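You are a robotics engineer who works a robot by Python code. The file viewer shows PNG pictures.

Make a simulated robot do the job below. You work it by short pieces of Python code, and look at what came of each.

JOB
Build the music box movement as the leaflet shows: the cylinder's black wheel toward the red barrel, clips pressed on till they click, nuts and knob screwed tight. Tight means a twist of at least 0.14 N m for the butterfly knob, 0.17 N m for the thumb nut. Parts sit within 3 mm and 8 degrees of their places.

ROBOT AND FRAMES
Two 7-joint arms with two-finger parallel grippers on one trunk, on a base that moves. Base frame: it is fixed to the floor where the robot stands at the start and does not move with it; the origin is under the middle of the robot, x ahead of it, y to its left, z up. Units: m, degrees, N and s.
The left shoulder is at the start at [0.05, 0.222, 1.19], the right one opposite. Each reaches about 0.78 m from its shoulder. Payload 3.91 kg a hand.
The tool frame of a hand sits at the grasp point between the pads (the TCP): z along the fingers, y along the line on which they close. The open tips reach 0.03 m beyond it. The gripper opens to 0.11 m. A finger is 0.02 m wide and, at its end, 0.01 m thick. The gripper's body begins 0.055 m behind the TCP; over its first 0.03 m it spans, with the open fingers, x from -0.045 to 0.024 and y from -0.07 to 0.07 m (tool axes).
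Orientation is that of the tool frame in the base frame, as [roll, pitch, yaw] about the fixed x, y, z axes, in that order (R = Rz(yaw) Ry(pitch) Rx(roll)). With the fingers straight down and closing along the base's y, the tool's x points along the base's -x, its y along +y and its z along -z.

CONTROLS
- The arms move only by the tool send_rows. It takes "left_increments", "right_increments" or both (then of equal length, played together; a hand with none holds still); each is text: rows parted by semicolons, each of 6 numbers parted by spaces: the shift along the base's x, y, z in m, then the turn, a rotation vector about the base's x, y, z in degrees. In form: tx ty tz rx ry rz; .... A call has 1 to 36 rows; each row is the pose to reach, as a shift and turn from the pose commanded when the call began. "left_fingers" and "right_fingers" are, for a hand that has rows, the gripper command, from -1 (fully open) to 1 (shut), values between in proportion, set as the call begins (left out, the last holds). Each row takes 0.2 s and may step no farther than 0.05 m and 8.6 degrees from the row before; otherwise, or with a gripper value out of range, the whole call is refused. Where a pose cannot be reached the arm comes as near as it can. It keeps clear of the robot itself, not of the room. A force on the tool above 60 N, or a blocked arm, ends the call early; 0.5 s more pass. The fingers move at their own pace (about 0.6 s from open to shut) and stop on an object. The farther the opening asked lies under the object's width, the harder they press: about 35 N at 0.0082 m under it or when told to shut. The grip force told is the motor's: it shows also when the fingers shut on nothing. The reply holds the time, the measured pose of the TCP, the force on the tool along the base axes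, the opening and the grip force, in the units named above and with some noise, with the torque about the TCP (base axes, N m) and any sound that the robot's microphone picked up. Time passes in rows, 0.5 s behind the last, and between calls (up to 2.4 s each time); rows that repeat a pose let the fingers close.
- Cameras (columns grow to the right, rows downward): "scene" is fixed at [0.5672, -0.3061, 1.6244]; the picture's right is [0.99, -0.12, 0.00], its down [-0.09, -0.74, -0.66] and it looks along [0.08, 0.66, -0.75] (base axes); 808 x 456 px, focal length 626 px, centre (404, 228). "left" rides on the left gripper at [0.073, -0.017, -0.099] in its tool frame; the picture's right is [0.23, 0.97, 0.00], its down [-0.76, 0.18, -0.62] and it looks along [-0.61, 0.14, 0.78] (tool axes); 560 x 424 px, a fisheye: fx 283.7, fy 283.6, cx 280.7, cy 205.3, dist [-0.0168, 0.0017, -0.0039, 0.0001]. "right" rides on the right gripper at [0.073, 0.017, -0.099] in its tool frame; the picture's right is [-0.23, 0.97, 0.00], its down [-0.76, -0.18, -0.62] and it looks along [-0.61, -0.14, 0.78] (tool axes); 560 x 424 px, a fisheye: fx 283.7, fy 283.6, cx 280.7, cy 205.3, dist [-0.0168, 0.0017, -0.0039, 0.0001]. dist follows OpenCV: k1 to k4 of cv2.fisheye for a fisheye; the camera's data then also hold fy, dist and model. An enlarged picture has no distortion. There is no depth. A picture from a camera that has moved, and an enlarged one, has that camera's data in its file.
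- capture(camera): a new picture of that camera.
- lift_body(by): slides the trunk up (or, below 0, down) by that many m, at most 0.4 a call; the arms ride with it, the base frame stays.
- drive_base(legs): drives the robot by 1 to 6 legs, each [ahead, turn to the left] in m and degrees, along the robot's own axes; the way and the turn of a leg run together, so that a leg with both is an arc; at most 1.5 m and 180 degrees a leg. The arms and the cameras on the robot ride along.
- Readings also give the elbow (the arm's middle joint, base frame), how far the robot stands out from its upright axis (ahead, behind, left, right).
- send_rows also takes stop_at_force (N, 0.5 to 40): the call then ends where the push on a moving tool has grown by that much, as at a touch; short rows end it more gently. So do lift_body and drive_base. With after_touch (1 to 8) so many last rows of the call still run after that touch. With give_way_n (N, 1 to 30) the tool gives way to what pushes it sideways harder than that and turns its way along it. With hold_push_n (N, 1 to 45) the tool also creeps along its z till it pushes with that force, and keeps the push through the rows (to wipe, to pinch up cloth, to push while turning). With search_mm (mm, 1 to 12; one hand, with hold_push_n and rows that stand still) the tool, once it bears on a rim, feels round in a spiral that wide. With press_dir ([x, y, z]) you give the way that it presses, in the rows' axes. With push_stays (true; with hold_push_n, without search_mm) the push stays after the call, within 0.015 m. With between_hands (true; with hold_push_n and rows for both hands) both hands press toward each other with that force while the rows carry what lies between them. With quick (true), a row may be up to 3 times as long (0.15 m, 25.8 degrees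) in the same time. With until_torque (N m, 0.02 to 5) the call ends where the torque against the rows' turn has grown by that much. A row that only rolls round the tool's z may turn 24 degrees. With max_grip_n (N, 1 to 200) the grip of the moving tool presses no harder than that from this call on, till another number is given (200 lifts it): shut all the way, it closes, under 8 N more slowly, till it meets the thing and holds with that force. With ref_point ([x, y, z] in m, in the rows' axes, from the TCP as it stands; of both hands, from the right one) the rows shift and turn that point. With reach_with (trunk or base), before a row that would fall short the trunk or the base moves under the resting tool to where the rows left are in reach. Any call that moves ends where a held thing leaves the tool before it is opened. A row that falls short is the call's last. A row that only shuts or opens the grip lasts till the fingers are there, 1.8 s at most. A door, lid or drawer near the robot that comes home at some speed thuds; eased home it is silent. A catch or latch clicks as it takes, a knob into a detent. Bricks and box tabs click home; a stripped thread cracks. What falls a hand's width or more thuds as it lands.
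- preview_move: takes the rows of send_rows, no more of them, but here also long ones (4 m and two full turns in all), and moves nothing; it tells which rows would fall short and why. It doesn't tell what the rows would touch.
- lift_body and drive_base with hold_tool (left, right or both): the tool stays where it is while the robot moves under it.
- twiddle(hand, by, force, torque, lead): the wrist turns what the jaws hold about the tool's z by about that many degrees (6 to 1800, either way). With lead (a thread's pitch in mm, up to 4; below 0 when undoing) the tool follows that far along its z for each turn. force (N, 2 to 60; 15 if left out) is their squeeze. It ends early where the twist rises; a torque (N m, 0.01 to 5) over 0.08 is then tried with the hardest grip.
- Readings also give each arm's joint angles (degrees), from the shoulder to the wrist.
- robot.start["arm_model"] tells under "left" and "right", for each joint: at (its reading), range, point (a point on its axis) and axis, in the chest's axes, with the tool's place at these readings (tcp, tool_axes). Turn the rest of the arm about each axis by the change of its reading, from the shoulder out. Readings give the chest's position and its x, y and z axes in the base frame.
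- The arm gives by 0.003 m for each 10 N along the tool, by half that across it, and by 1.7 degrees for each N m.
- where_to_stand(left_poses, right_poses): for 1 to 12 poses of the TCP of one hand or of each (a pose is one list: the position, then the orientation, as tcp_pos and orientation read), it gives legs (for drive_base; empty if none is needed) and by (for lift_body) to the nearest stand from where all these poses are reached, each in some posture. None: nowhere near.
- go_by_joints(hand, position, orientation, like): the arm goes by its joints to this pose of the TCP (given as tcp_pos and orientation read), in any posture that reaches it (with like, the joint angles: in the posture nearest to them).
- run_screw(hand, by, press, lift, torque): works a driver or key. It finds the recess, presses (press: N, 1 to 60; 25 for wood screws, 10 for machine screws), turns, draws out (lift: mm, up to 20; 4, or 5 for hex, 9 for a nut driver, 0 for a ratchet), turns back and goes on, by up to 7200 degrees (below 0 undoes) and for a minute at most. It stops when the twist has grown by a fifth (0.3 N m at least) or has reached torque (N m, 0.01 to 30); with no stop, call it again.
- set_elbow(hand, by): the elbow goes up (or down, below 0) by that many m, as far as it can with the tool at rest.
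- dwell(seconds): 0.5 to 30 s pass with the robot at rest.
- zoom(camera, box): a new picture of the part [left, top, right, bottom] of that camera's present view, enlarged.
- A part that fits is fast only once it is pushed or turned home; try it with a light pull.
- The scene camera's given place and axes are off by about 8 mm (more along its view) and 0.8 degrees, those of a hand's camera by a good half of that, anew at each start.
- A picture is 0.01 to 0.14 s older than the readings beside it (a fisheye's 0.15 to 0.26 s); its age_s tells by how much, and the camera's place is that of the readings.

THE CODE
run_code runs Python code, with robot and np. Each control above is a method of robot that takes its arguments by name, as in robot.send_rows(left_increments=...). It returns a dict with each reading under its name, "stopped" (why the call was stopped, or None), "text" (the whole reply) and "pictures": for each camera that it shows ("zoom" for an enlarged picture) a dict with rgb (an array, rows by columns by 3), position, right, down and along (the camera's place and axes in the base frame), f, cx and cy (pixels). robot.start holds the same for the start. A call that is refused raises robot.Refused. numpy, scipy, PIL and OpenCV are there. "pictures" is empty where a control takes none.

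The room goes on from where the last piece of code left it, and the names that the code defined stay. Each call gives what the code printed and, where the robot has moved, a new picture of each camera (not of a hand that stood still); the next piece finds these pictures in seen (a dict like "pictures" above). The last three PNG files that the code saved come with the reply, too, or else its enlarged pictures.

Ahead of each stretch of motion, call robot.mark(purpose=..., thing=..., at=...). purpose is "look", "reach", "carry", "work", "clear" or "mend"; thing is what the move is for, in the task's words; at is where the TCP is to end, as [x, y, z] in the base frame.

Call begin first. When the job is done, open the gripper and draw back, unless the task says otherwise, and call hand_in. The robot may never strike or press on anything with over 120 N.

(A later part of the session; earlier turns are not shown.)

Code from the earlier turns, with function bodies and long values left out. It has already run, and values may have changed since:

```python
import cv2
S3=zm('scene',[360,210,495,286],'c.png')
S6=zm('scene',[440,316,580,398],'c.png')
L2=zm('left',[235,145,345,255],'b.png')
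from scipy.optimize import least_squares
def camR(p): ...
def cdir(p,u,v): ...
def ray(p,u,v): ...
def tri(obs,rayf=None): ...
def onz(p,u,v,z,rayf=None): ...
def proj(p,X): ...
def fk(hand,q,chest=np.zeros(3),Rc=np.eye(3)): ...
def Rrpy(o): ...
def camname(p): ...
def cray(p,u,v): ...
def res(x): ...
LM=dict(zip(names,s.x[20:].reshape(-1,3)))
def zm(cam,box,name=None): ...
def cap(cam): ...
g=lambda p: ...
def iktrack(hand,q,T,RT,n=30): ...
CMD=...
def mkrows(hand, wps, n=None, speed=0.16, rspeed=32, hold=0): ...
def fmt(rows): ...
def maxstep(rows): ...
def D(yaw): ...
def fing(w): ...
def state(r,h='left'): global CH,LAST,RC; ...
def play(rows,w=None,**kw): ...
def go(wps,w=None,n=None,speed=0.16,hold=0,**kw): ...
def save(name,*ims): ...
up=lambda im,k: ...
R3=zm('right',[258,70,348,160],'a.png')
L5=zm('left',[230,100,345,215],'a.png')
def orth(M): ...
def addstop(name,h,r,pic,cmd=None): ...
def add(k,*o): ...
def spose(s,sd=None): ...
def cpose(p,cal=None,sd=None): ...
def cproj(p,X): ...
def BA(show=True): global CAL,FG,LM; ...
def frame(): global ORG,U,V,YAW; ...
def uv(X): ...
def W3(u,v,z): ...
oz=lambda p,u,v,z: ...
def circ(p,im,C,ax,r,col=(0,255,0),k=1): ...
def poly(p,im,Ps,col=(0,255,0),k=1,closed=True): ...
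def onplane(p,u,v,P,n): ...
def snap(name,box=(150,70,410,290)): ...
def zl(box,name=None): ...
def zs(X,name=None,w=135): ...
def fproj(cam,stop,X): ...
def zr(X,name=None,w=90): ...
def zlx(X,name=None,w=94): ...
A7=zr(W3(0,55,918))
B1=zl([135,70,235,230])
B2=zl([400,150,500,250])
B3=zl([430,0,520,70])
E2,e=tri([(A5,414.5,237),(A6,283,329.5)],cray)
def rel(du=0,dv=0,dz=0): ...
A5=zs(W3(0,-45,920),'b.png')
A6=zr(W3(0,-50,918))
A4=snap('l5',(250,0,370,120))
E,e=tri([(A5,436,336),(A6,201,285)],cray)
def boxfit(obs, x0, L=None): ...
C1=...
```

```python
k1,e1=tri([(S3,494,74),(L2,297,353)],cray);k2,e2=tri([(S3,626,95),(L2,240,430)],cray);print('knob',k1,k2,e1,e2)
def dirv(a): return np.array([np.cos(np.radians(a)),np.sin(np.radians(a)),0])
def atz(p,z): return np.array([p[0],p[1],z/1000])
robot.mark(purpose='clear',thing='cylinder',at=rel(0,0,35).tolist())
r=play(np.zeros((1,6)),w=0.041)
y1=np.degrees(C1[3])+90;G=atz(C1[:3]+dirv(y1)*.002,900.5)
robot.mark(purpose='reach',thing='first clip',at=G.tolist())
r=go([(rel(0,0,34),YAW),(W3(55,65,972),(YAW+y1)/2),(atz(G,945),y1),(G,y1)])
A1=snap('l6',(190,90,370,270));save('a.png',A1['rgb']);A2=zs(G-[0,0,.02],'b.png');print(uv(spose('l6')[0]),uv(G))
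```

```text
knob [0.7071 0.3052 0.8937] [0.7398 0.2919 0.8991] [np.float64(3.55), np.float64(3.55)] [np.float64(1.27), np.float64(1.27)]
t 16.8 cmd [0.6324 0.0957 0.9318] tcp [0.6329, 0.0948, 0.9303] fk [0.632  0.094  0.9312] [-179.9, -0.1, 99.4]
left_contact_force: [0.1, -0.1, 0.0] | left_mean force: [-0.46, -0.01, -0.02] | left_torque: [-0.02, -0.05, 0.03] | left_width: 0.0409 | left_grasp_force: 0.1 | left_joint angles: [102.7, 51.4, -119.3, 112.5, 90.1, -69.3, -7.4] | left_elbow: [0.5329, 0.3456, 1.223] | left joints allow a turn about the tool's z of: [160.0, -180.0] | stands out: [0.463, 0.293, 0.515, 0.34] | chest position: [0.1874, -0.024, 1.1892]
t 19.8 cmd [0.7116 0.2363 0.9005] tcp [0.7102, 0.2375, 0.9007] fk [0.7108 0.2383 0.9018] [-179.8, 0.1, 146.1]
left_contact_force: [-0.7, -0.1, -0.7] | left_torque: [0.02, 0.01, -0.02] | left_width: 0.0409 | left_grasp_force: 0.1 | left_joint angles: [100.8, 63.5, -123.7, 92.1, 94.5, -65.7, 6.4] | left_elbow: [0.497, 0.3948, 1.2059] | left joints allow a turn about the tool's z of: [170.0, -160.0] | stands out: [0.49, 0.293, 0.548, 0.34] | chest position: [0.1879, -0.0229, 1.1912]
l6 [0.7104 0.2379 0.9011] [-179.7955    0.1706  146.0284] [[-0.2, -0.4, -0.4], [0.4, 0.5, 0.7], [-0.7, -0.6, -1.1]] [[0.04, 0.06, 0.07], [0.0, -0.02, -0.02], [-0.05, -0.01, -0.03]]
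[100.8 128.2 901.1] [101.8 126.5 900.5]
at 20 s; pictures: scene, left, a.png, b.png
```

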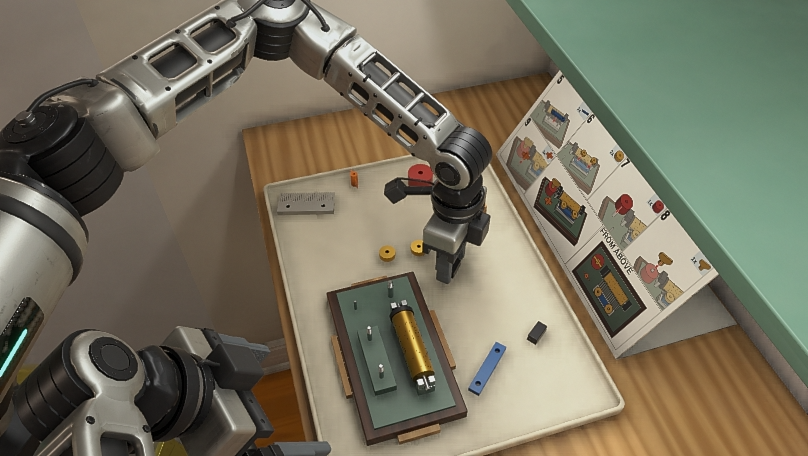

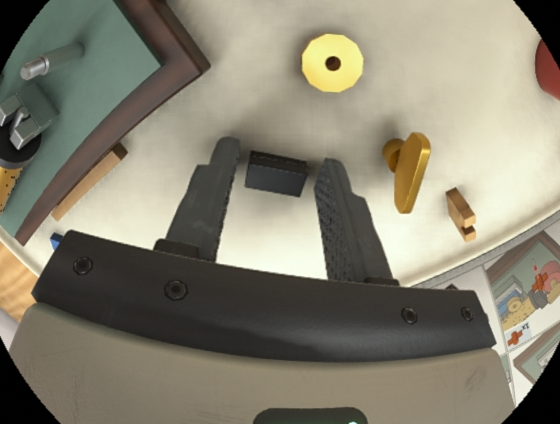

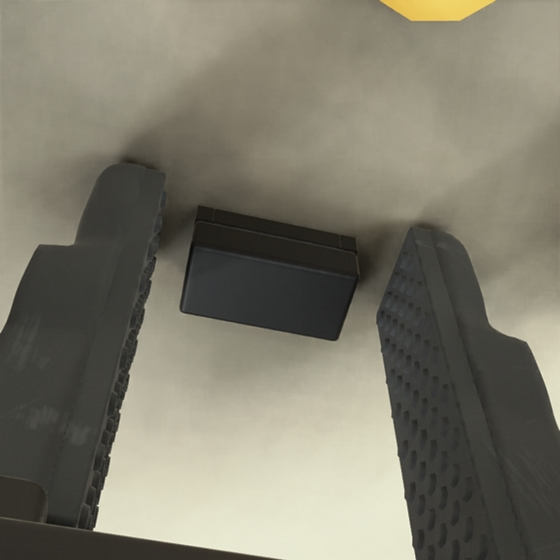

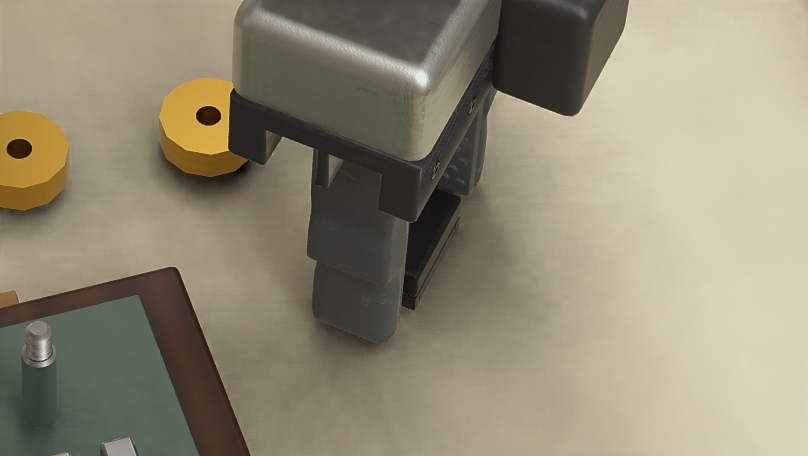

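```python
B1=zl([288,18,378,108]);B2=zl([0,30,90,150]);B3=zl([360,122,460,222]);save('a.png',B1['rgb'],B2['rgb'],B3['rgb'])
KN1=B3
def intool(X,s): T,R=spose(s);return (1000*R.T@(X-T)).round(2)
def tz(p,u,v,z): # point on the tool-frame plane z (mm)
    T,R=spose(p['stop']);return intool(onplane(p,u,v,T+R[:,2]*z/1000,R[:,2]),p['stop'])
print(intool(C1[:3],'l6'),[tz(A1,u,v,20.2) for u,v in [(191,246),(359,279),(337,342),(180,312)]])
print(cproj(B1,LM['nut2']),cproj(B2,LM['arbor']))
```

```text
[-3.88 -0.52 20.04] [array([  1.91, -15.23,  20.2 ]), array([ 2.25, 13.51, 20.2 ]), array([-11.45,  13.58,  20.2 ]), array([-11.57, -14.9 ,  20.2 ])]
[252.5866 327.872 ] [195.7621 402.5588]
at 20 s; pictures: a.png
```

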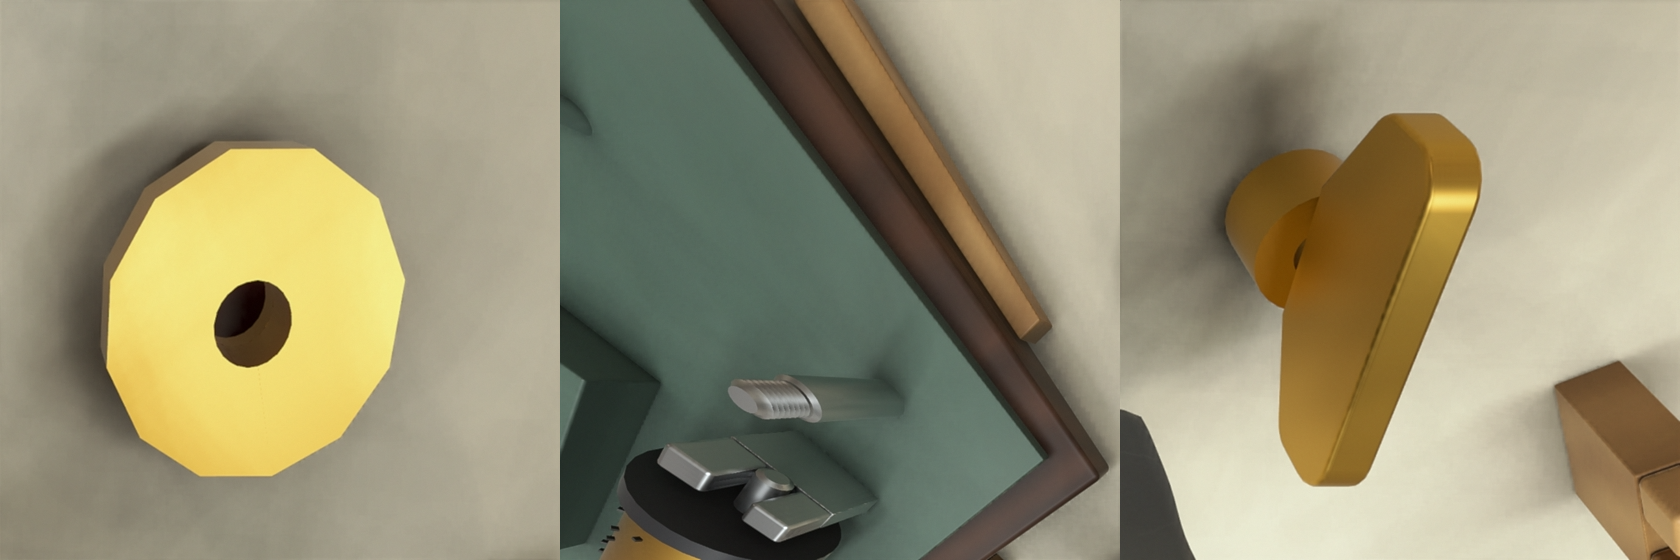

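```python
add('nut2',(B1,253,324.5));add('arbor',(B2,183,400));add('pl2',(B2,485,459));NUT2P=B1
BA(False);frame()
r=play(np.zeros((1,6)),w=0)
A1=snap('l7',(230,125,324,219));save('a.png',A1['rgb'])
robot.mark(purpose='carry',thing='first clip',at=W3(0,63,946).tolist())
r=go([(rel(0,0,40),y1),(W3(50,95,972),(y1+YAW)/2),(W3(0,63,968),YAW),(W3(0,63,954),YAW)],hold=1)
A4=snap('l8',(230,110,324,204));A5=zs(W3(0,58,920),'b.png');A7=zr(W3(0,58,918));save('c.png',A4['rgb'],A7['rgb'])
```

```text
cost 37.33198051467451 147 []
{'scene': array([  0.2,   6.3,  -0.3, -14.9,   8.4,   3.2]), 'left': array([-0.4, -0.3,  5.9,  3.2,  7.6, -5.6]), 'right': array([ 3.1, -2.9,  1.6,  4.6, -3.4, -7.1])} sig left [0.21 0.67 0.8  1.31 1.16 1.17] [0.0097 0.0012 0.0284]
t 20.3 cmd [0.7116 0.2363 0.9005] tcp [0.7102, 0.2373, 0.9007] fk [0.7107 0.2381 0.9016] [-179.8, 0.0, 146.1]
left_contact_force: [0.2, 0.3, 0.5] | left_mean force: [-0.13, 0.0, 0.08] | left_torque: [0.02, -0.02, 0.0] | left_width: 0.0278 | left_grasp_force: 34.9 | left_joint angles: [100.7, 63.5, -123.6, 92.1, 94.5, -65.7, 6.4] | left_elbow: [0.497, 0.3948, 1.2059] | left joints allow a turn about the tool's z of: [170.0, -160.0] | stands out: [0.49, 0.293, 0.548, 0.34] | chest position: [0.188, -0.0229, 1.1912]
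l7 [0.7103 0.2376 0.9009] [-179.7642    0.1432  146.0277] [[-0.1, -0.3, -0.2], [0.4, 0.5, 0.6], [-0.7, -0.6, -1.0]] [[0.11, 0.1, 0.07], [-0.02, -0.04, -0.03], [-0.06, -0.02, -0.01]]
t 23.0 cmd [0.6216 0.1569 0.954 ] tcp [0.6218, 0.1566, 0.9541] fk [0.6209 0.1576 0.9552] [-180.0, 0.0, 99.4]
left_contact_force: [-0.1, -0.9, 0.0] | left_torque: [-0.01, -0.03, -0.01] | left_width: 0.0278 | left_grasp_force: 35.2 | left_joint angles: [107.4, 65.3, -119.9, 118.4, 89.9, -74.3, -15.1] | left_elbow: [0.4866, 0.4004, 1.2199] | left joints allow a turn about the tool's z of: [150.0, -180.0] | stands out: [0.437, 0.293, 0.555, 0.34] | chest position: [0.1879, -0.0229, 1.1908]
l8 [0.6213 0.1572 0.9547] [-179.8906    0.0272   99.4506] [[0.5, -0.6, -0.6], [-0.4, 0.4, 0.4], [0.3, -0.2, -0.2]] [[0.04, -0.1, -0.05], [-0.02, 0.03, 0.02], [-0.01, 0.04, 0.0]]
at 23 s; pictures: scene, left, a.png, b.png, c.png
```

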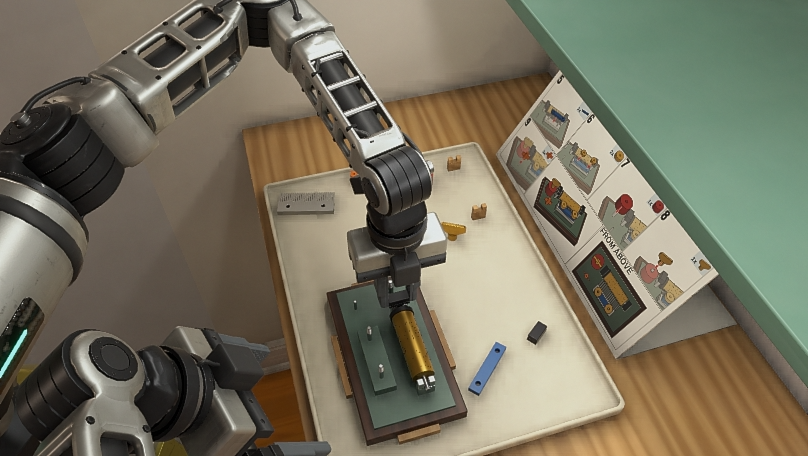

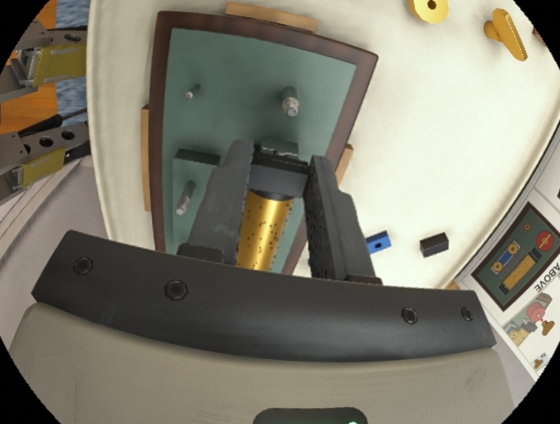

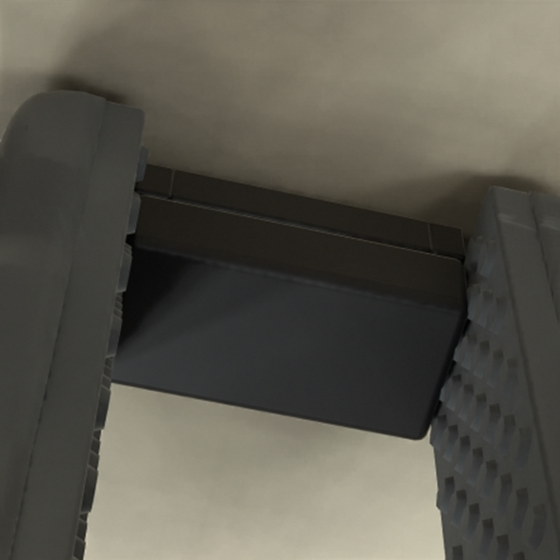

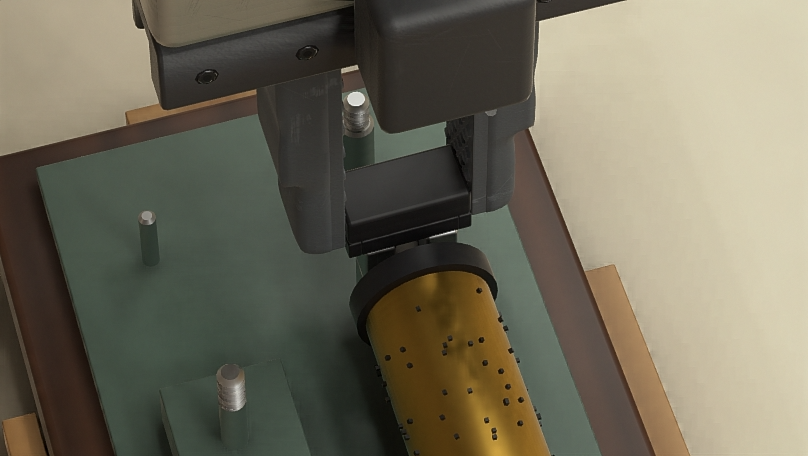

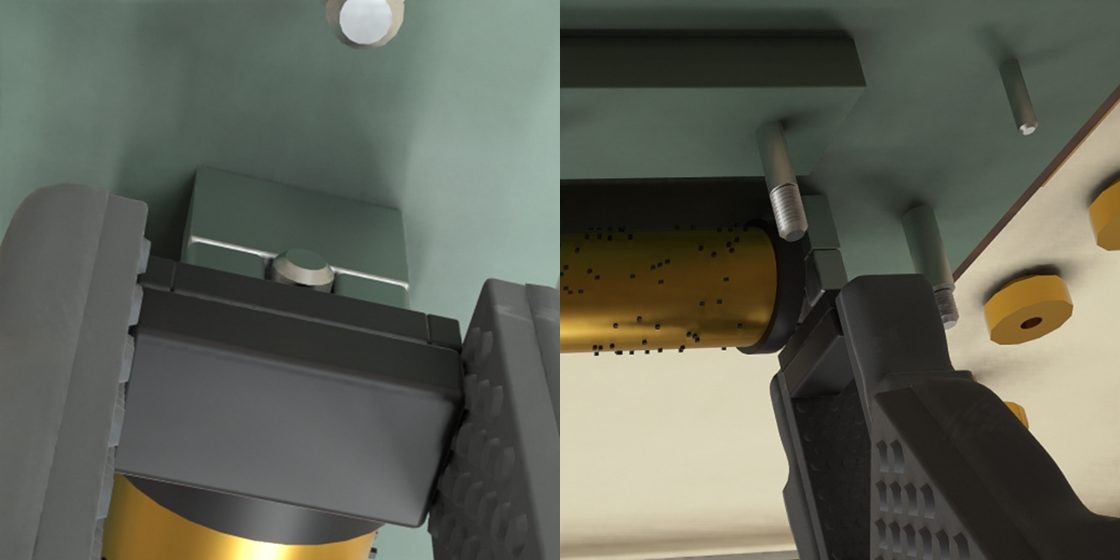

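```python
add('arbor',(A4,365.5,21))
B1=zl([150,70,230,230],'a.png')
BA(False);frame();print(cproj(B1,LM['pin']),cproj(B1,LM['studA']))
print('tcp',uv(spose('l8')[0]))
E,e=tri([(A4,423,528),(A5,469,193)],cray);print(uv(E),e,intool(E,'l8'))
zt=E[2]
print([uv(oz(A5,u,v,zt)) for u,v in [(350,225),(469,193),(446,146)]],[uv(oz(A4,u,v,zt)) for u,v in [(118,472),(423,528),(140,345),(463,400)]])
print('seams',[uv(oz(A4,u,v,zt-.012)) for u,v in [(175,262),(428,314)]],[uv(oz(A5,u,v,zt-.012)) for u,v in [(350,256),(471,225)]])
print('post',[uv(onplane(A4,u,v,W3(0,62.3,0),V)) for u,v in [(188,237),(409,283),(198,168),(402,209)]],uv(LM['bA1']),uv(LM['bA2']))
im=A5['rgb'].copy();im=up(im,2)
for z in (zt*1000,zt*1000-12): poly(A5,im,[W3(a*14,58.3+b*7,z) for a,b in [(1,1),(1,-1),(-1,-1),(-1,1)]],k=2)
save('b.png',cv2.convertScaleAbs(im[200:650,550:1100],alpha=2))
```

```text
cost 39.147103605779996 149 []
{'scene': array([  0.4,   6.1,  -0.3, -14.9,   8.2,   3. ]), 'left': array([-0.5, -0.3,  5.9,  3. ,  7.9, -5.9]), 'right': array([ 3. , -2.7,  1.7,  4.5, -3.1, -7.3])} sig left [0.21 0.67 0.79 1.31 1.15 1.16] [0.0097 0.0012 0.0283]
[290.6923 119.346 ] [276.1318 496.83  ]
tcp [ -0.9  63.4 954.7]
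[ 13.1  52.9 935.9] [np.float64(0.1), np.float64(0.1)] [-10.46  14.03  18.74]
[array([-14.6,  52.4, 935.9]), array([ 13. ,  52.9, 935.9]), array([ 11.8,  66.5, 935.9])] [array([-14. ,  52.6, 935.9]), array([ 13.2,  52.9, 935.9]), array([-14.4,  65.4, 935.9]), array([ 12.7,  66.5, 935.9])]
seams [array([-12.6,  67.1, 923.9]), array([ 10.2,  67.3, 923.9])] [array([-14.8,  52.2, 923.9]), array([ 13.4,  52.3, 923.9])]
post [array([-11.3,  62.3, 909.3]), array([ 10.7,  62.3, 908.9]), array([-11.1,  62.3, 893.7]), array([ 10.8,  62.3, 892.6])] [ -7.2  58.3 919.6] [  7.3  58.1 919.6]
at 23 s; pictures: a.png, b.png
```

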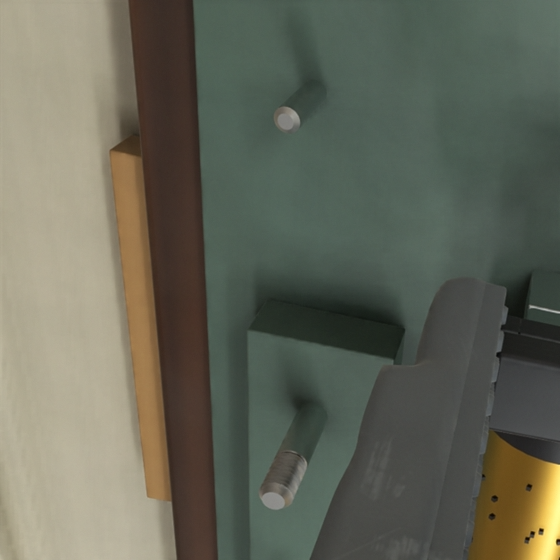

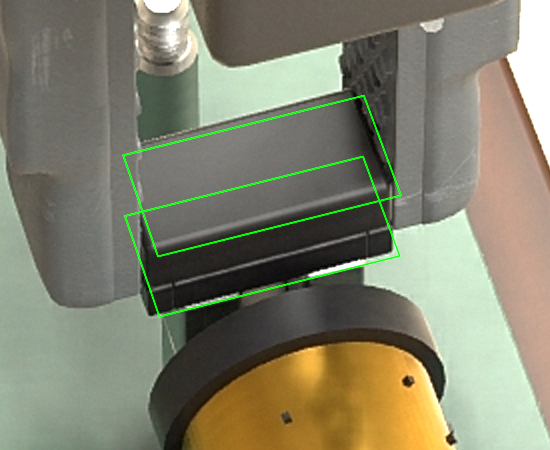

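```python
add('pin',(B1,286,120.5));add('studA',(B1,273,499.5));BA(False);frame()
r=go([(rel(0.8,-1.2,-3.2),YAW)],n=2)
A4=snap('l9',(230,110,324,204));A5=zs(W3(0,58,920));save('c.png',A4['rgb'])
def ovclip(p,v0,zt,k=2,name='b.png'):
    im=cv2.convertScaleAbs(up(p['rgb'],k),alpha=1.8)
    for z in (zt,zt-12): poly(p,im,[W3(a*14,v0+b*7,z) for a,b in [(1,1),(1,-1),(-1,-1),(-1,1)]],k=k)
    c=(cproj(p,W3(0,v0,zt-6))*k).astype(int);save(name,im[max(0,c[1]-110*k):c[1]+110*k,max(0,c[0]-130*k):c[0]+130*k])
T=uv(spose('l9')[0]);print(T,cproj(A4,LM['arbor']));ovclip(A5,58.3,T[2]-18.8,3)
```

```text
cost 42.64642091346227 153 []
{'scene': array([  0.3,   5.4,  -0.1, -15.7,   8.3,   3.2]), 'left': array([-0.5, -0.5,  6.1,  2.8,  8.1, -5.8]), 'right': array([ 3.3, -2.5,  1.8,  4.9, -3.6, -7.5])} sig left [0.21 0.67 0.79 1.28 1.14 1.14] [0.0097 0.0011 0.0285]
t 23.8 cmd [0.6226 0.1559 0.9508] tcp [0.6218, 0.1562, 0.9521] fk [0.6216 0.1549 0.9509] [-180.0, 0.1, 99.4]
left_contact_force: [0.6, -0.4, -0.4] | left_torque: [-0.02, -0.03, -0.03] | left_width: 0.0278 | left_grasp_force: 34.9 | left_joint angles: [108.4, 64.4, -121.8, 118.0, 90.1, -73.0, -14.9] | left_elbow: [0.4926, 0.3978, 1.224] | left joints allow a turn about the tool's z of: [150.0, -180.0] | stands out: [0.438, 0.293, 0.553, 0.34] | chest position: [0.1873, -0.024, 1.1895]
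l9 [0.6218 0.1552 0.9515] [-179.9232    0.0522   99.4865] [[-0.0, 1.0, 0.6], [-0.2, -0.3, -0.6], [0.5, -0.5, 0.7]] [[-0.03, -0.08, -0.09], [-0.02, 0.05, 0.02], [0.07, -0.01, 0.04]]
[ -0.2  61.2 951.5] [368.1845   4.7152]
at 24 s; pictures: scene, left, c.png, b.png
```

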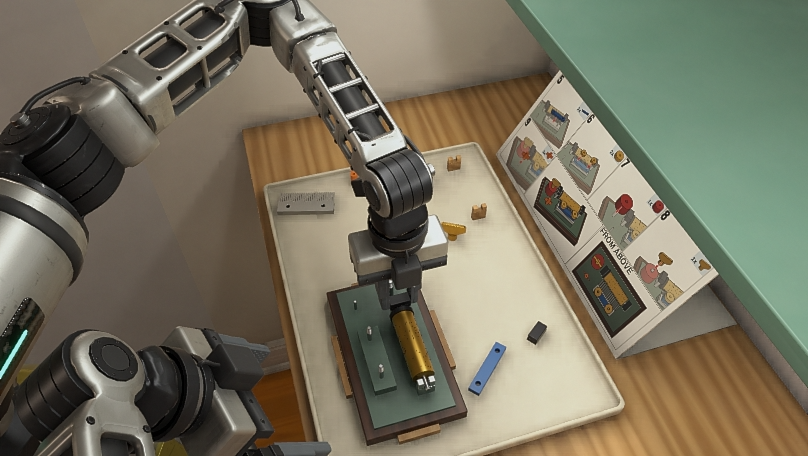

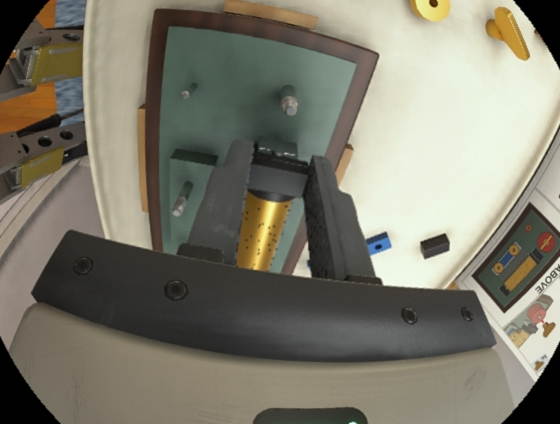

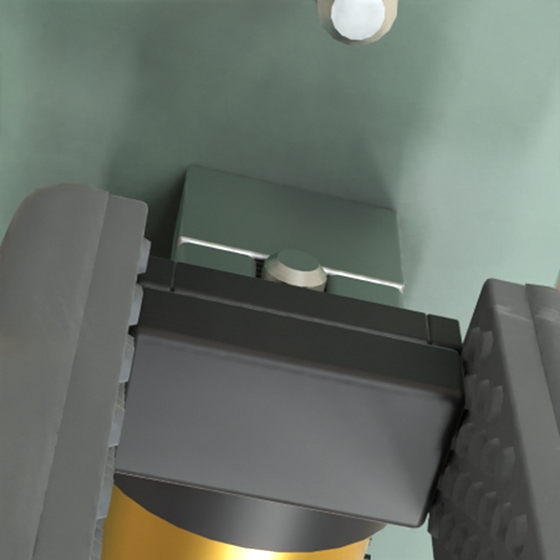

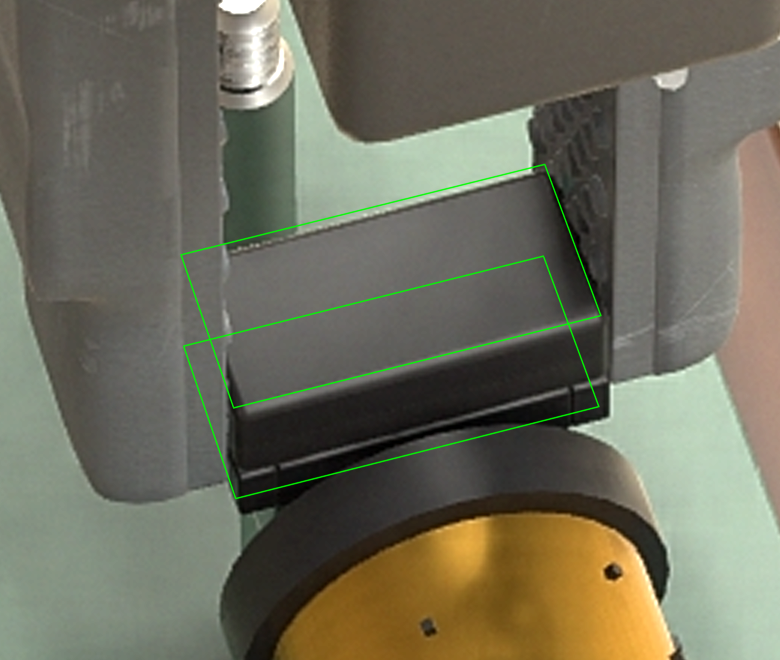

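```python
robot.mark(purpose='work',thing='first clip',at=rel(0,0,-6).tolist())
def resync(r):
    t,R,_,_=fk('left',r['left_joint angles'],np.array(r['chest position']),np.array(r['chest axes']).T)
    CMD['left'][0]=(t+np.array(r['left_tcp_pos']))/2
r=play(np.zeros((6,6)),hold_push_n=22,search_mm=2)
print(r['text'])
A4=snap('l10',(230,100,324,194));A5=zs(W3(0,58,920));A7=zr(W3(0,58,918));save('c.png',A4['rgb'],A7['rgb'])
T=uv(spose('l10')[0]);print(T);ovclip(A5,58.3,926.6,3)
```

```text
STOPPED stopped in row 6 (left hand): it sank and bears again, or is held from two sides; the commanded pose is now the measured one
t 25.6 cmd [0.6235 0.1552 0.9465] tcp [0.6238, 0.1553, 0.9465] fk [0.6233 0.1551 0.9465] [-179.5, -0.1, 99.5]
left_contact_force: [-1.6, 0.5, 2.7] | left_mean force: [-0.31, 1.25, 7.49] | left_torque: [-0.01, -0.03, 0.0] | left_width: 0.0278 | left_grasp_force: 35.2 | left_joint angles: [107.3, 64.0, -121.5, 117.3, 90.0, -72.8, -15.1] | left_elbow: [0.4919, 0.398, 1.2223] | left joints allow a turn about the tool's z of: [150.0, -180.0] | the left tool went since the first touch: [0.0004, 0.0002, -0.0007] | stands out: [0.439, 0.293, 0.552, 0.34] | chest position: [0.1881, -0.0236, 1.1896] | heard: snap | stopped in row 6 (left hand): it sank and bears again, or is held from two sides; the commanded pose is now the measured one
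time_s: 25.6
left_tcp_pos: [0.6238, 0.1553, 0.9465]
left_orientation: [-179.5, -0.1, 99.5]
left_contact_force: [-1.6, 0.5, 2.7]
left_mean force: [-0.31, 1.25, 7.49]
left_torque: [-0.01, -0.03, 0.0]
left_width: 0.0278
left_grasp_force: 35.2
left_joint angles: [107.3, 64.0, -121.5, 117.3, 90.0, -72.8, -15.1]
left_elbow: [0.4919, 0.398, 1.2223]
right_tcp_pos: [0.4798, -0.0429, 1.0773]
right_orientation: [-179.8, 36.1, -152.3]
right_contact_force: [0.5, 0.4, -0.3]
right_mean force: [-0.09, -0.14, 0.16]
right_torque: [0.0, 0.02, -0.01]
right_width: 0.1101
right_grasp_force: 0.1
right_joint angles: [100.0, 14.4, -86.7, 136.0, -115.0, 81.6, -96.8]
right_elbow: [0.4486, -0.3757, 1.2447]
left joints allow a turn about the tool's z of: [150.0, -180.0]
the left tool went since the first touch: [0.0004, 0.0002, -0.0007]
trunk travel left (down, up): [-0.432, 0.05]
robot x, y, heading: [0.188, -0.0229, -14.4]
stands out: [0.439, 0.293, 0.552, 0.34]
chest position: [0.1881, -0.0236, 1.1896]
chest axes: [[0.9693, -0.2457, 0.0007], [0.2457, 0.9693, 0.0001], [-0.0007, 0.0001, 1.0]]
heard: snap
stopped in row 6 (left hand): it sank and bears again, or is held from two sides; the commanded pose is now the measured one
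l10 [0.623  0.1553 0.9468] [-179.4721   -0.128    99.5162] [[0.8, 0.0, -0.3], [0.3, -0.1, -0.3], [-1.3, 0.2, 0.9]] [[-0.02, -0.03, -0.02], [0.02, -0.02, 0.01], [-0.01, 0.07, -0.01]]
[  1.   61.1 946.8]
at 26 s; pictures: scene, left, c.png, b.png
```

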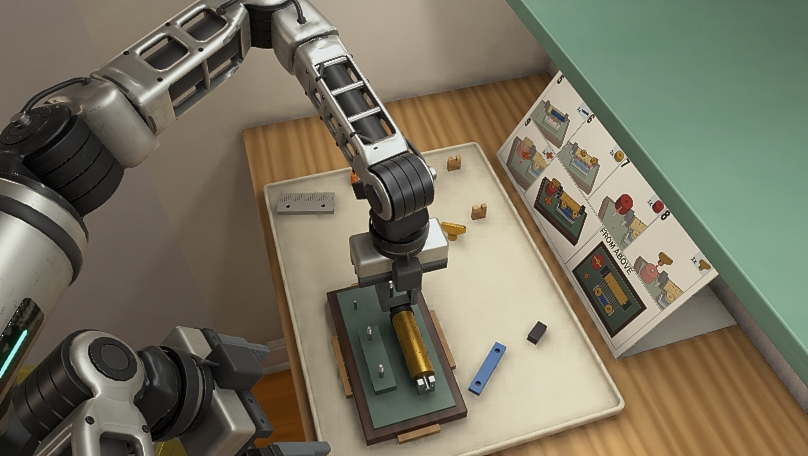

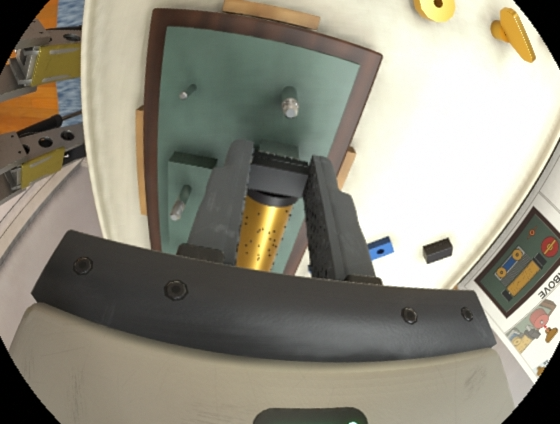

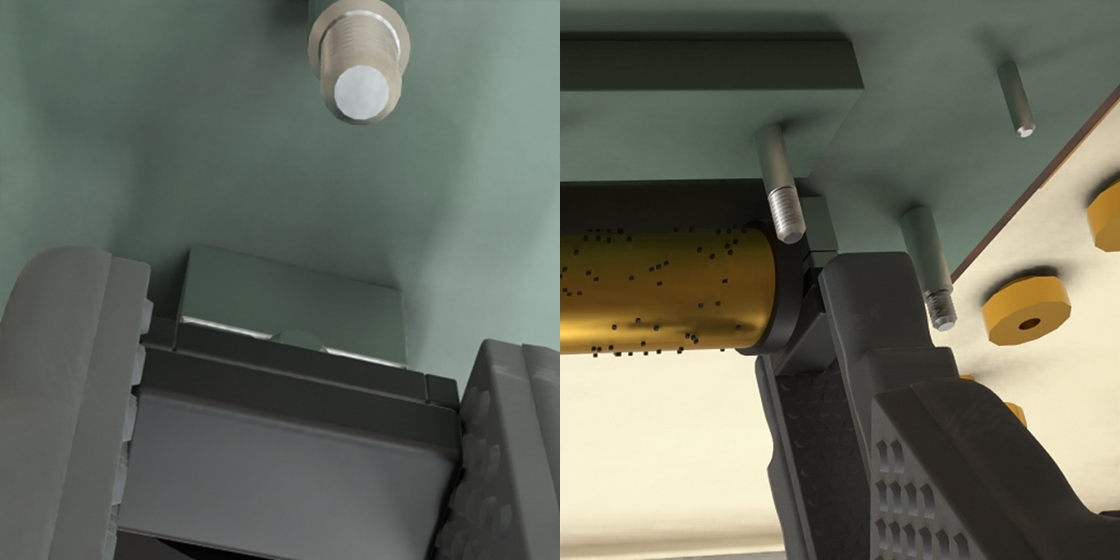

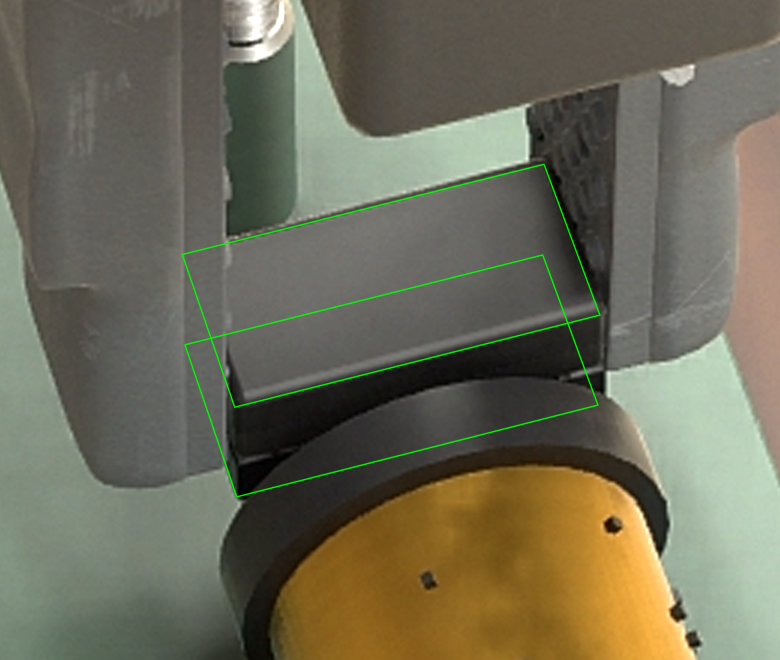

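```python
r=play(np.array([[0,0,.0015,0,0,0]]*3))
```

```text
t 26.3 cmd [0.6235 0.1552 0.948 ] tcp [0.6238, 0.1553, 0.9465] fk [0.6232 0.1553 0.9465] [-179.4, -0.1, 99.5]
left_contact_force: [-3.5, 0.5, -2.3] | left_mean force: [-2.25, -0.05, -1.76] | left_torque: [0.03, -0.04, -0.01] | left_width: 0.0278 | left_grasp_force: 35.0 | left_joint angles: [107.3, 64.0, -121.5, 117.3, 90.1, -72.9, -15.1] | left_elbow: [0.4919, 0.398, 1.2223] | left joints allow a turn about the tool's z of: [150.0, -180.0] | stands out: [0.439, 0.293, 0.552, 0.34] | chest position: [0.1886, -0.0236, 1.1898]
at 26 s; pictures: scene
```

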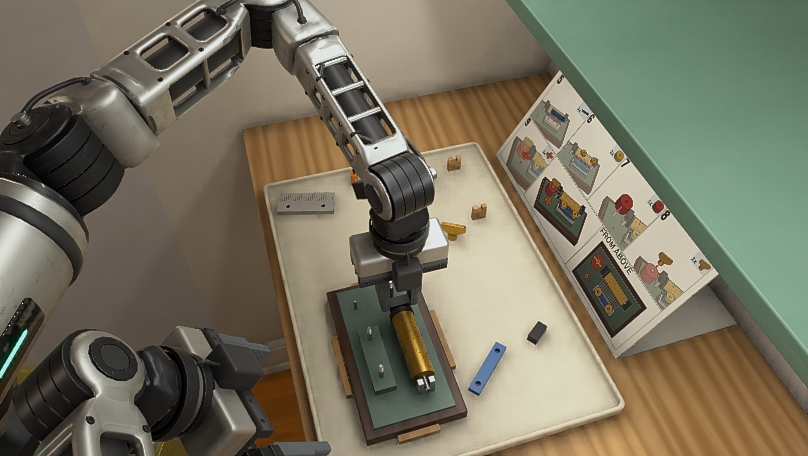

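```python
C2=boxfit([(S6,562,26,1,1),(S6,612,57,1,-1),(S6,555,136,-1,-1),(S6,503,104,-1,1),(R3,177,529,-1,-1),(R3,214,517,-1,1),(R3,248,545,1,1),(R3,214,557,1,-1)],[.8,.11,.885,1,.028,.014])
robot.mark(purpose='clear',thing='first clip',at=rel(0,0,25).tolist())
r=play(np.zeros((1,6)),w=0.041)
y2=135.0;G=atz(np.array([0.8085,0.1108,0])-dirv(y2)*.001,900.8)
robot.mark(purpose='reach',thing='second clip',at=G.tolist())
r=go([(rel(0,0,22),YAW),(W3(85,25,974),(YAW+y2)/2),(atz(G,942),y2),(G,y2)])
A1=snap('l11',(190,90,370,270));save('a.png',A1['rgb']);A2=zs(W3(0,58,920),'b.png');print(uv(spose('l11')[0]),uv(G))
```

```text
[0.8081 0.1106 0.8813] [176.1 -13.6 881.3] yaw 44.94 [0.0282 0.0141] 1.2
t 26.9 cmd [0.6235 0.1552 0.948 ] tcp [0.6252, 0.1557, 0.9478] fk [0.6255 0.1553 0.9473] [-179.4, -0.1, 99.5]
left_contact_force: [0.2, 0.0, 0.6] | left_mean force: [-0.95, -0.04, -0.69] | left_torque: [-0.02, -0.01, 0.0] | left_width: 0.0415 | left_grasp_force: 0.0 | left_joint angles: [107.4, 64.0, -121.4, 117.1, 90.2, -73.0, -15.3] | left_elbow: [0.4906, 0.3987, 1.2253] | left joints allow a turn about the tool's z of: [150.0, -180.0] | stands out: [0.44, 0.293, 0.552, 0.34] | chest position: [0.1895, -0.0239, 1.1896]
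t 29.5 cmd [0.8092 0.1101 0.9008] tcp [0.8089, 0.1097, 0.8995] fk [0.809  0.1093 0.9   ] [-179.9, 0.0, 134.9]
left_contact_force: [-0.3, 0.2, -0.1] | left_torque: [0.01, 0.0, -0.03] | left_width: 0.0415 | left_grasp_force: 0.0 | left_joint angles: [90.9, 33.1, -114.9, 58.6, 104.1, -69.6, -8.0] | left_elbow: [0.5786, 0.258, 1.1843] | left joints allow a turn about the tool's z of: [160.0, -180.0] | stands out: [0.617, 0.293, 0.438, 0.34] | chest position: [0.1895, -0.024, 1.1895]
l11 [0.8085 0.1093 0.8999] [-179.9067    0.1169  134.9685] [[0.4, 0.4, -0.4], [0.5, -0.0, 0.1], [-1.5, -0.4, 0.1]] [[0.08, 0.09, -0.07], [-0.05, -0.04, 0.03], [0.02, -0.01, 0.01]]
[176.3 -15.  899.9] [177.1 -14.3 900.8]
at 29 s; pictures: scene, left, a.png, b.png
```

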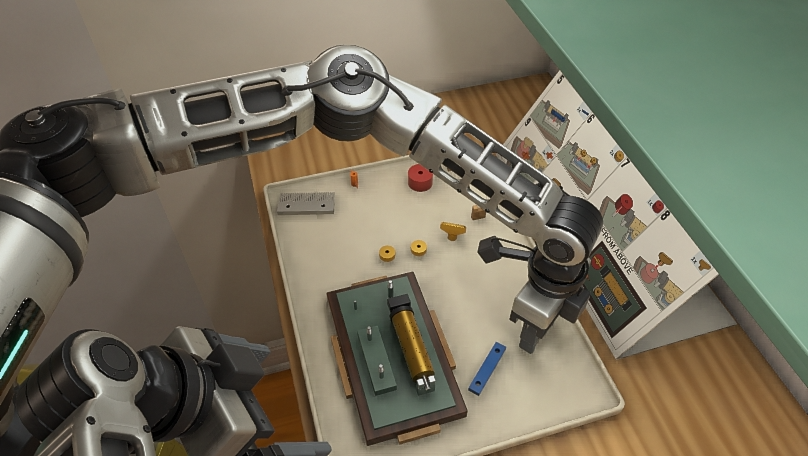

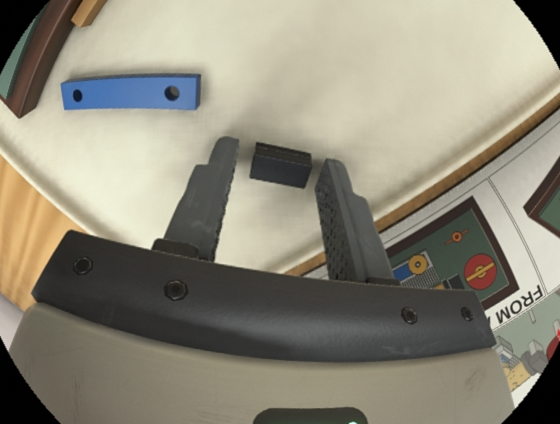

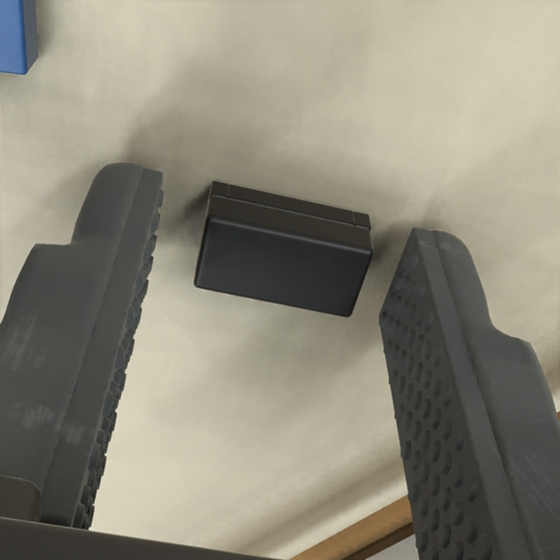

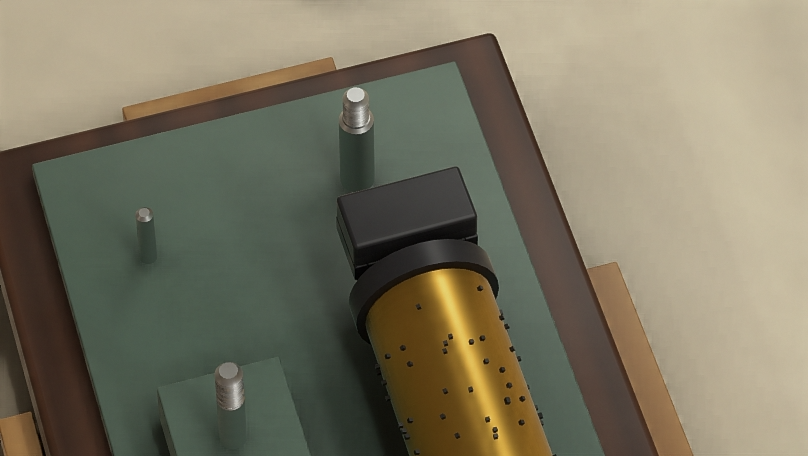

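```python
print([(k,cproj(A2,LM[k]).round(1)) for k in ('arbor','pin','studA','pl1','pl2')])
BAR1=zl([55,55,210,130],'a.png')
cs=np.array([tz(A1,u,v,18.7) for u,v in [(206,219),(373,252),(351,318),(194,287)]]);print(cs);ox=cs[:,0].mean()
r=play(np.zeros((1,6)),w=0)
robot.mark(purpose='carry',thing='second clip',at=W3(0,-58.3-ox,946).tolist())
r=go([(rel(0,0,36),y2),(W3(85,-38,970),(y2+YAW)/2),(W3(0,-58.3-ox,966),YAW),(W3(0,-58.3-ox,952.5),YAW)],hold=1)
A4=snap('l12',(230,110,324,204));A5=zs(W3(0,-58,920));A7=zr(W3(0,-58,918));save('c.png',A4['rgb'],A7['rgb'])
T=uv(spose('l12')[0]);print(T);ovclip(A5,-58.3,T[2]-18.7,3)
```

```text
[('arbor', array([355.6,  95.1])), ('pin', array([144.4, 212.5])), ('studA', array([227.9, 370.2])), ('pl1', array([ 32.9, 163.6])), ('pl2', array([455. ,  61.7]))]
[[  8.24 -13.79  18.7 ]
 [  8.71  13.68  18.7 ]
 [ -4.72  13.98  18.7 ]
 [ -4.79 -13.48  18.7 ]]
t 30.0 cmd [0.8092 0.1101 0.9008] tcp [0.8087, 0.1102, 0.8994] fk [0.8088 0.1101 0.9   ] [-179.9, 0.0, 134.9]
left_contact_force: [-0.5, -1.0, -0.1] | left_mean force: [0.26, 0.02, -0.1] | left_torque: [0.0, 0.01, 0.0] | left_width: 0.0277 | left_grasp_force: 35.3 | left_joint angles: [90.9, 33.2, -114.9, 58.7, 104.0, -69.6, -8.0] | left_elbow: [0.5803, 0.2599, 1.1851] | left joints allow a turn about the tool's z of: [160.0, -180.0] | stands out: [0.617, 0.293, 0.439, 0.34] | chest position: [0.1894, -0.0239, 1.1895]
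t 32.4 cmd [0.6421 0.0355 0.9525] tcp [0.6427, 0.0357, 0.9506] fk [0.6435 0.036  0.9502] [-179.8, 0.0, 99.7]
left_contact_force: [0.5, -0.7, 0.1] | left_torque: [0.0, -0.01, 0.02] | left_width: 0.0277 | left_grasp_force: 34.8 | left_joint angles: [103.7, 40.4, -117.0, 106.5, 95.4, -70.0, -3.4] | left_elbow: [0.5605, 0.2961, 1.2363] | left joints allow a turn about the tool's z of: [160.0, -180.0] | stands out: [0.487, 0.293, 0.471, 0.34] | chest position: [0.1896, -0.0241, 1.1897]
l12 [0.643  0.0359 0.9508] [-179.8558   -0.0466   99.7341] [[-0.3, -0.2, -0.2], [0.5, 0.1, -0.7], [-0.7, -0.1, 1.5]] [[-0.06, 0.05, -0.03], [0.02, -0.02, -0.01], [0.02, -0.0, 0.05]]
[  0.9 -59.9 950.8]
at 32 s; pictures: scene, left, a.png, c.png, b.png
```

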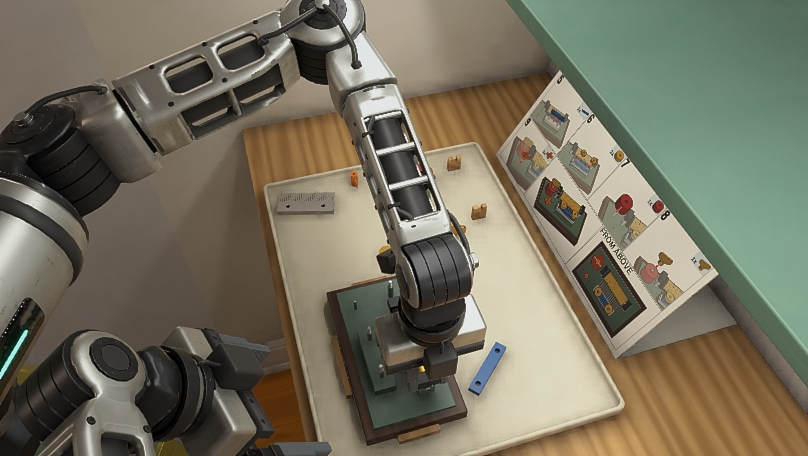

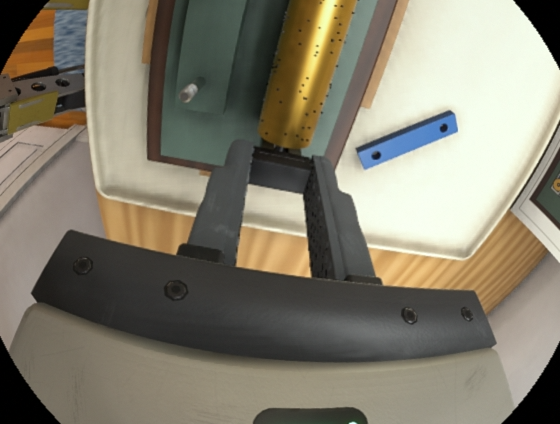

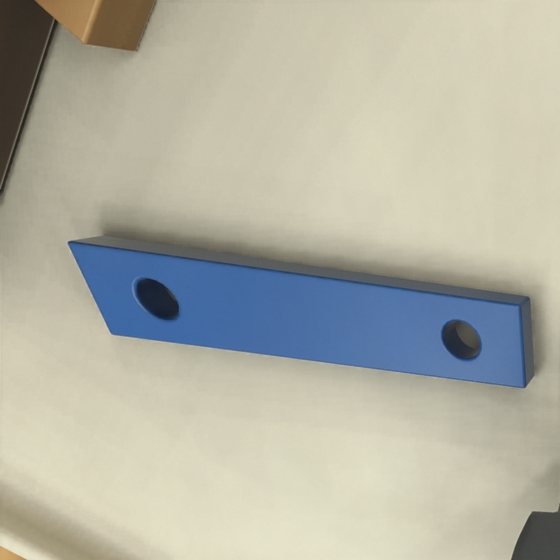

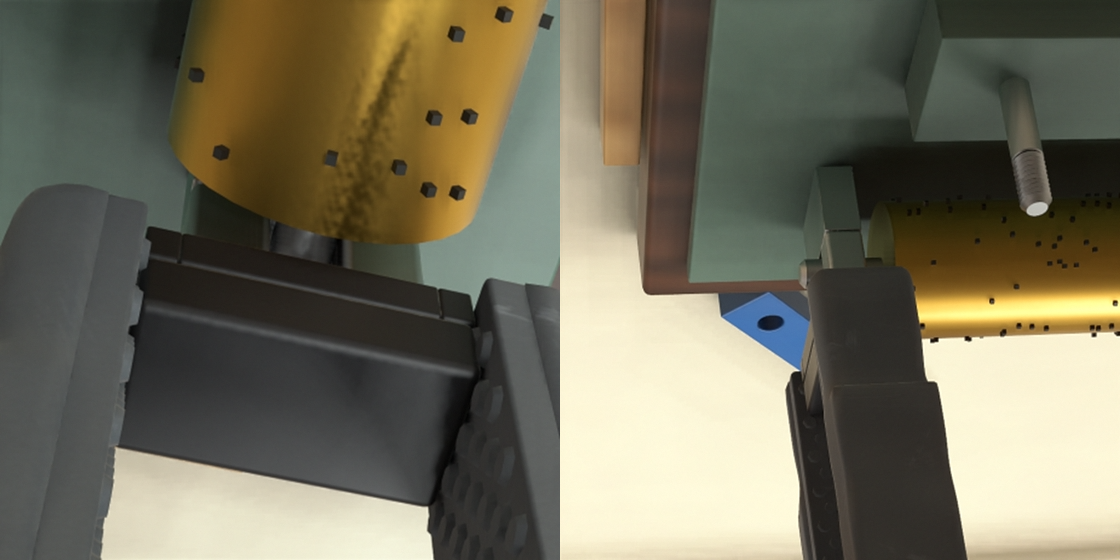

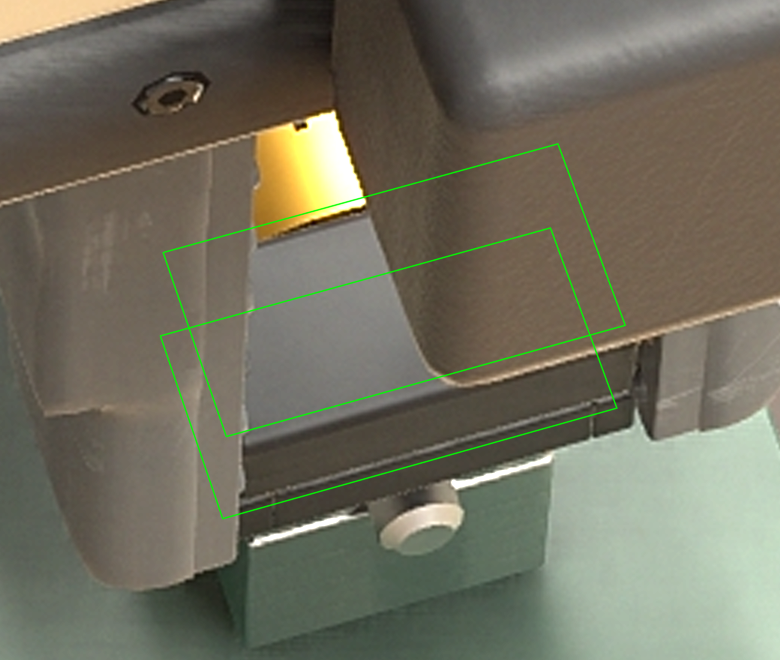

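```python
B1=zl([145,50,239,144]);B2=zl([355,90,465,190]);save('a.png',B1['rgb'],B2['rgb'])
add('bar1',(BAR1,157,299.5));add('bar2',(BAR1,461.5,339.5))
print(cproj(B1,LM['studB']),cproj(B2,LM['bar1']),cproj(B2,LM['bar2']))
c=(cproj(A5,W3(0,-58.3,T[2]-18.7-6))*3).astype(int)-[390,330]
s=lambda u,v:((c[0]+u)/3,(c[1]+v)/3)
for zb in (.919,.920):
    print([uv(oz(A5,*s(u,v),zb)) for u,v in [(273,530),(593,439)]],[uv(oz(A4,u,v,zb)) for u,v in [(182,234),(439,289)]])
```

```text
[261.4286 307.1954] [ 88.858  384.1238] [411.4505 248.1103]
[array([-10.8, -66.6, 919. ]), array([ 11.9, -66.5, 919. ])] [array([-10.7, -54. , 919. ]), array([ 12.4, -53.8, 919. ])]
[array([-11., -67., 920.]), array([ 11.7, -66.9, 920. ])] [array([-10.7, -53.4, 920. ]), array([ 12.1, -53.2, 920. ])]
at 32 s; pictures: a.png
```

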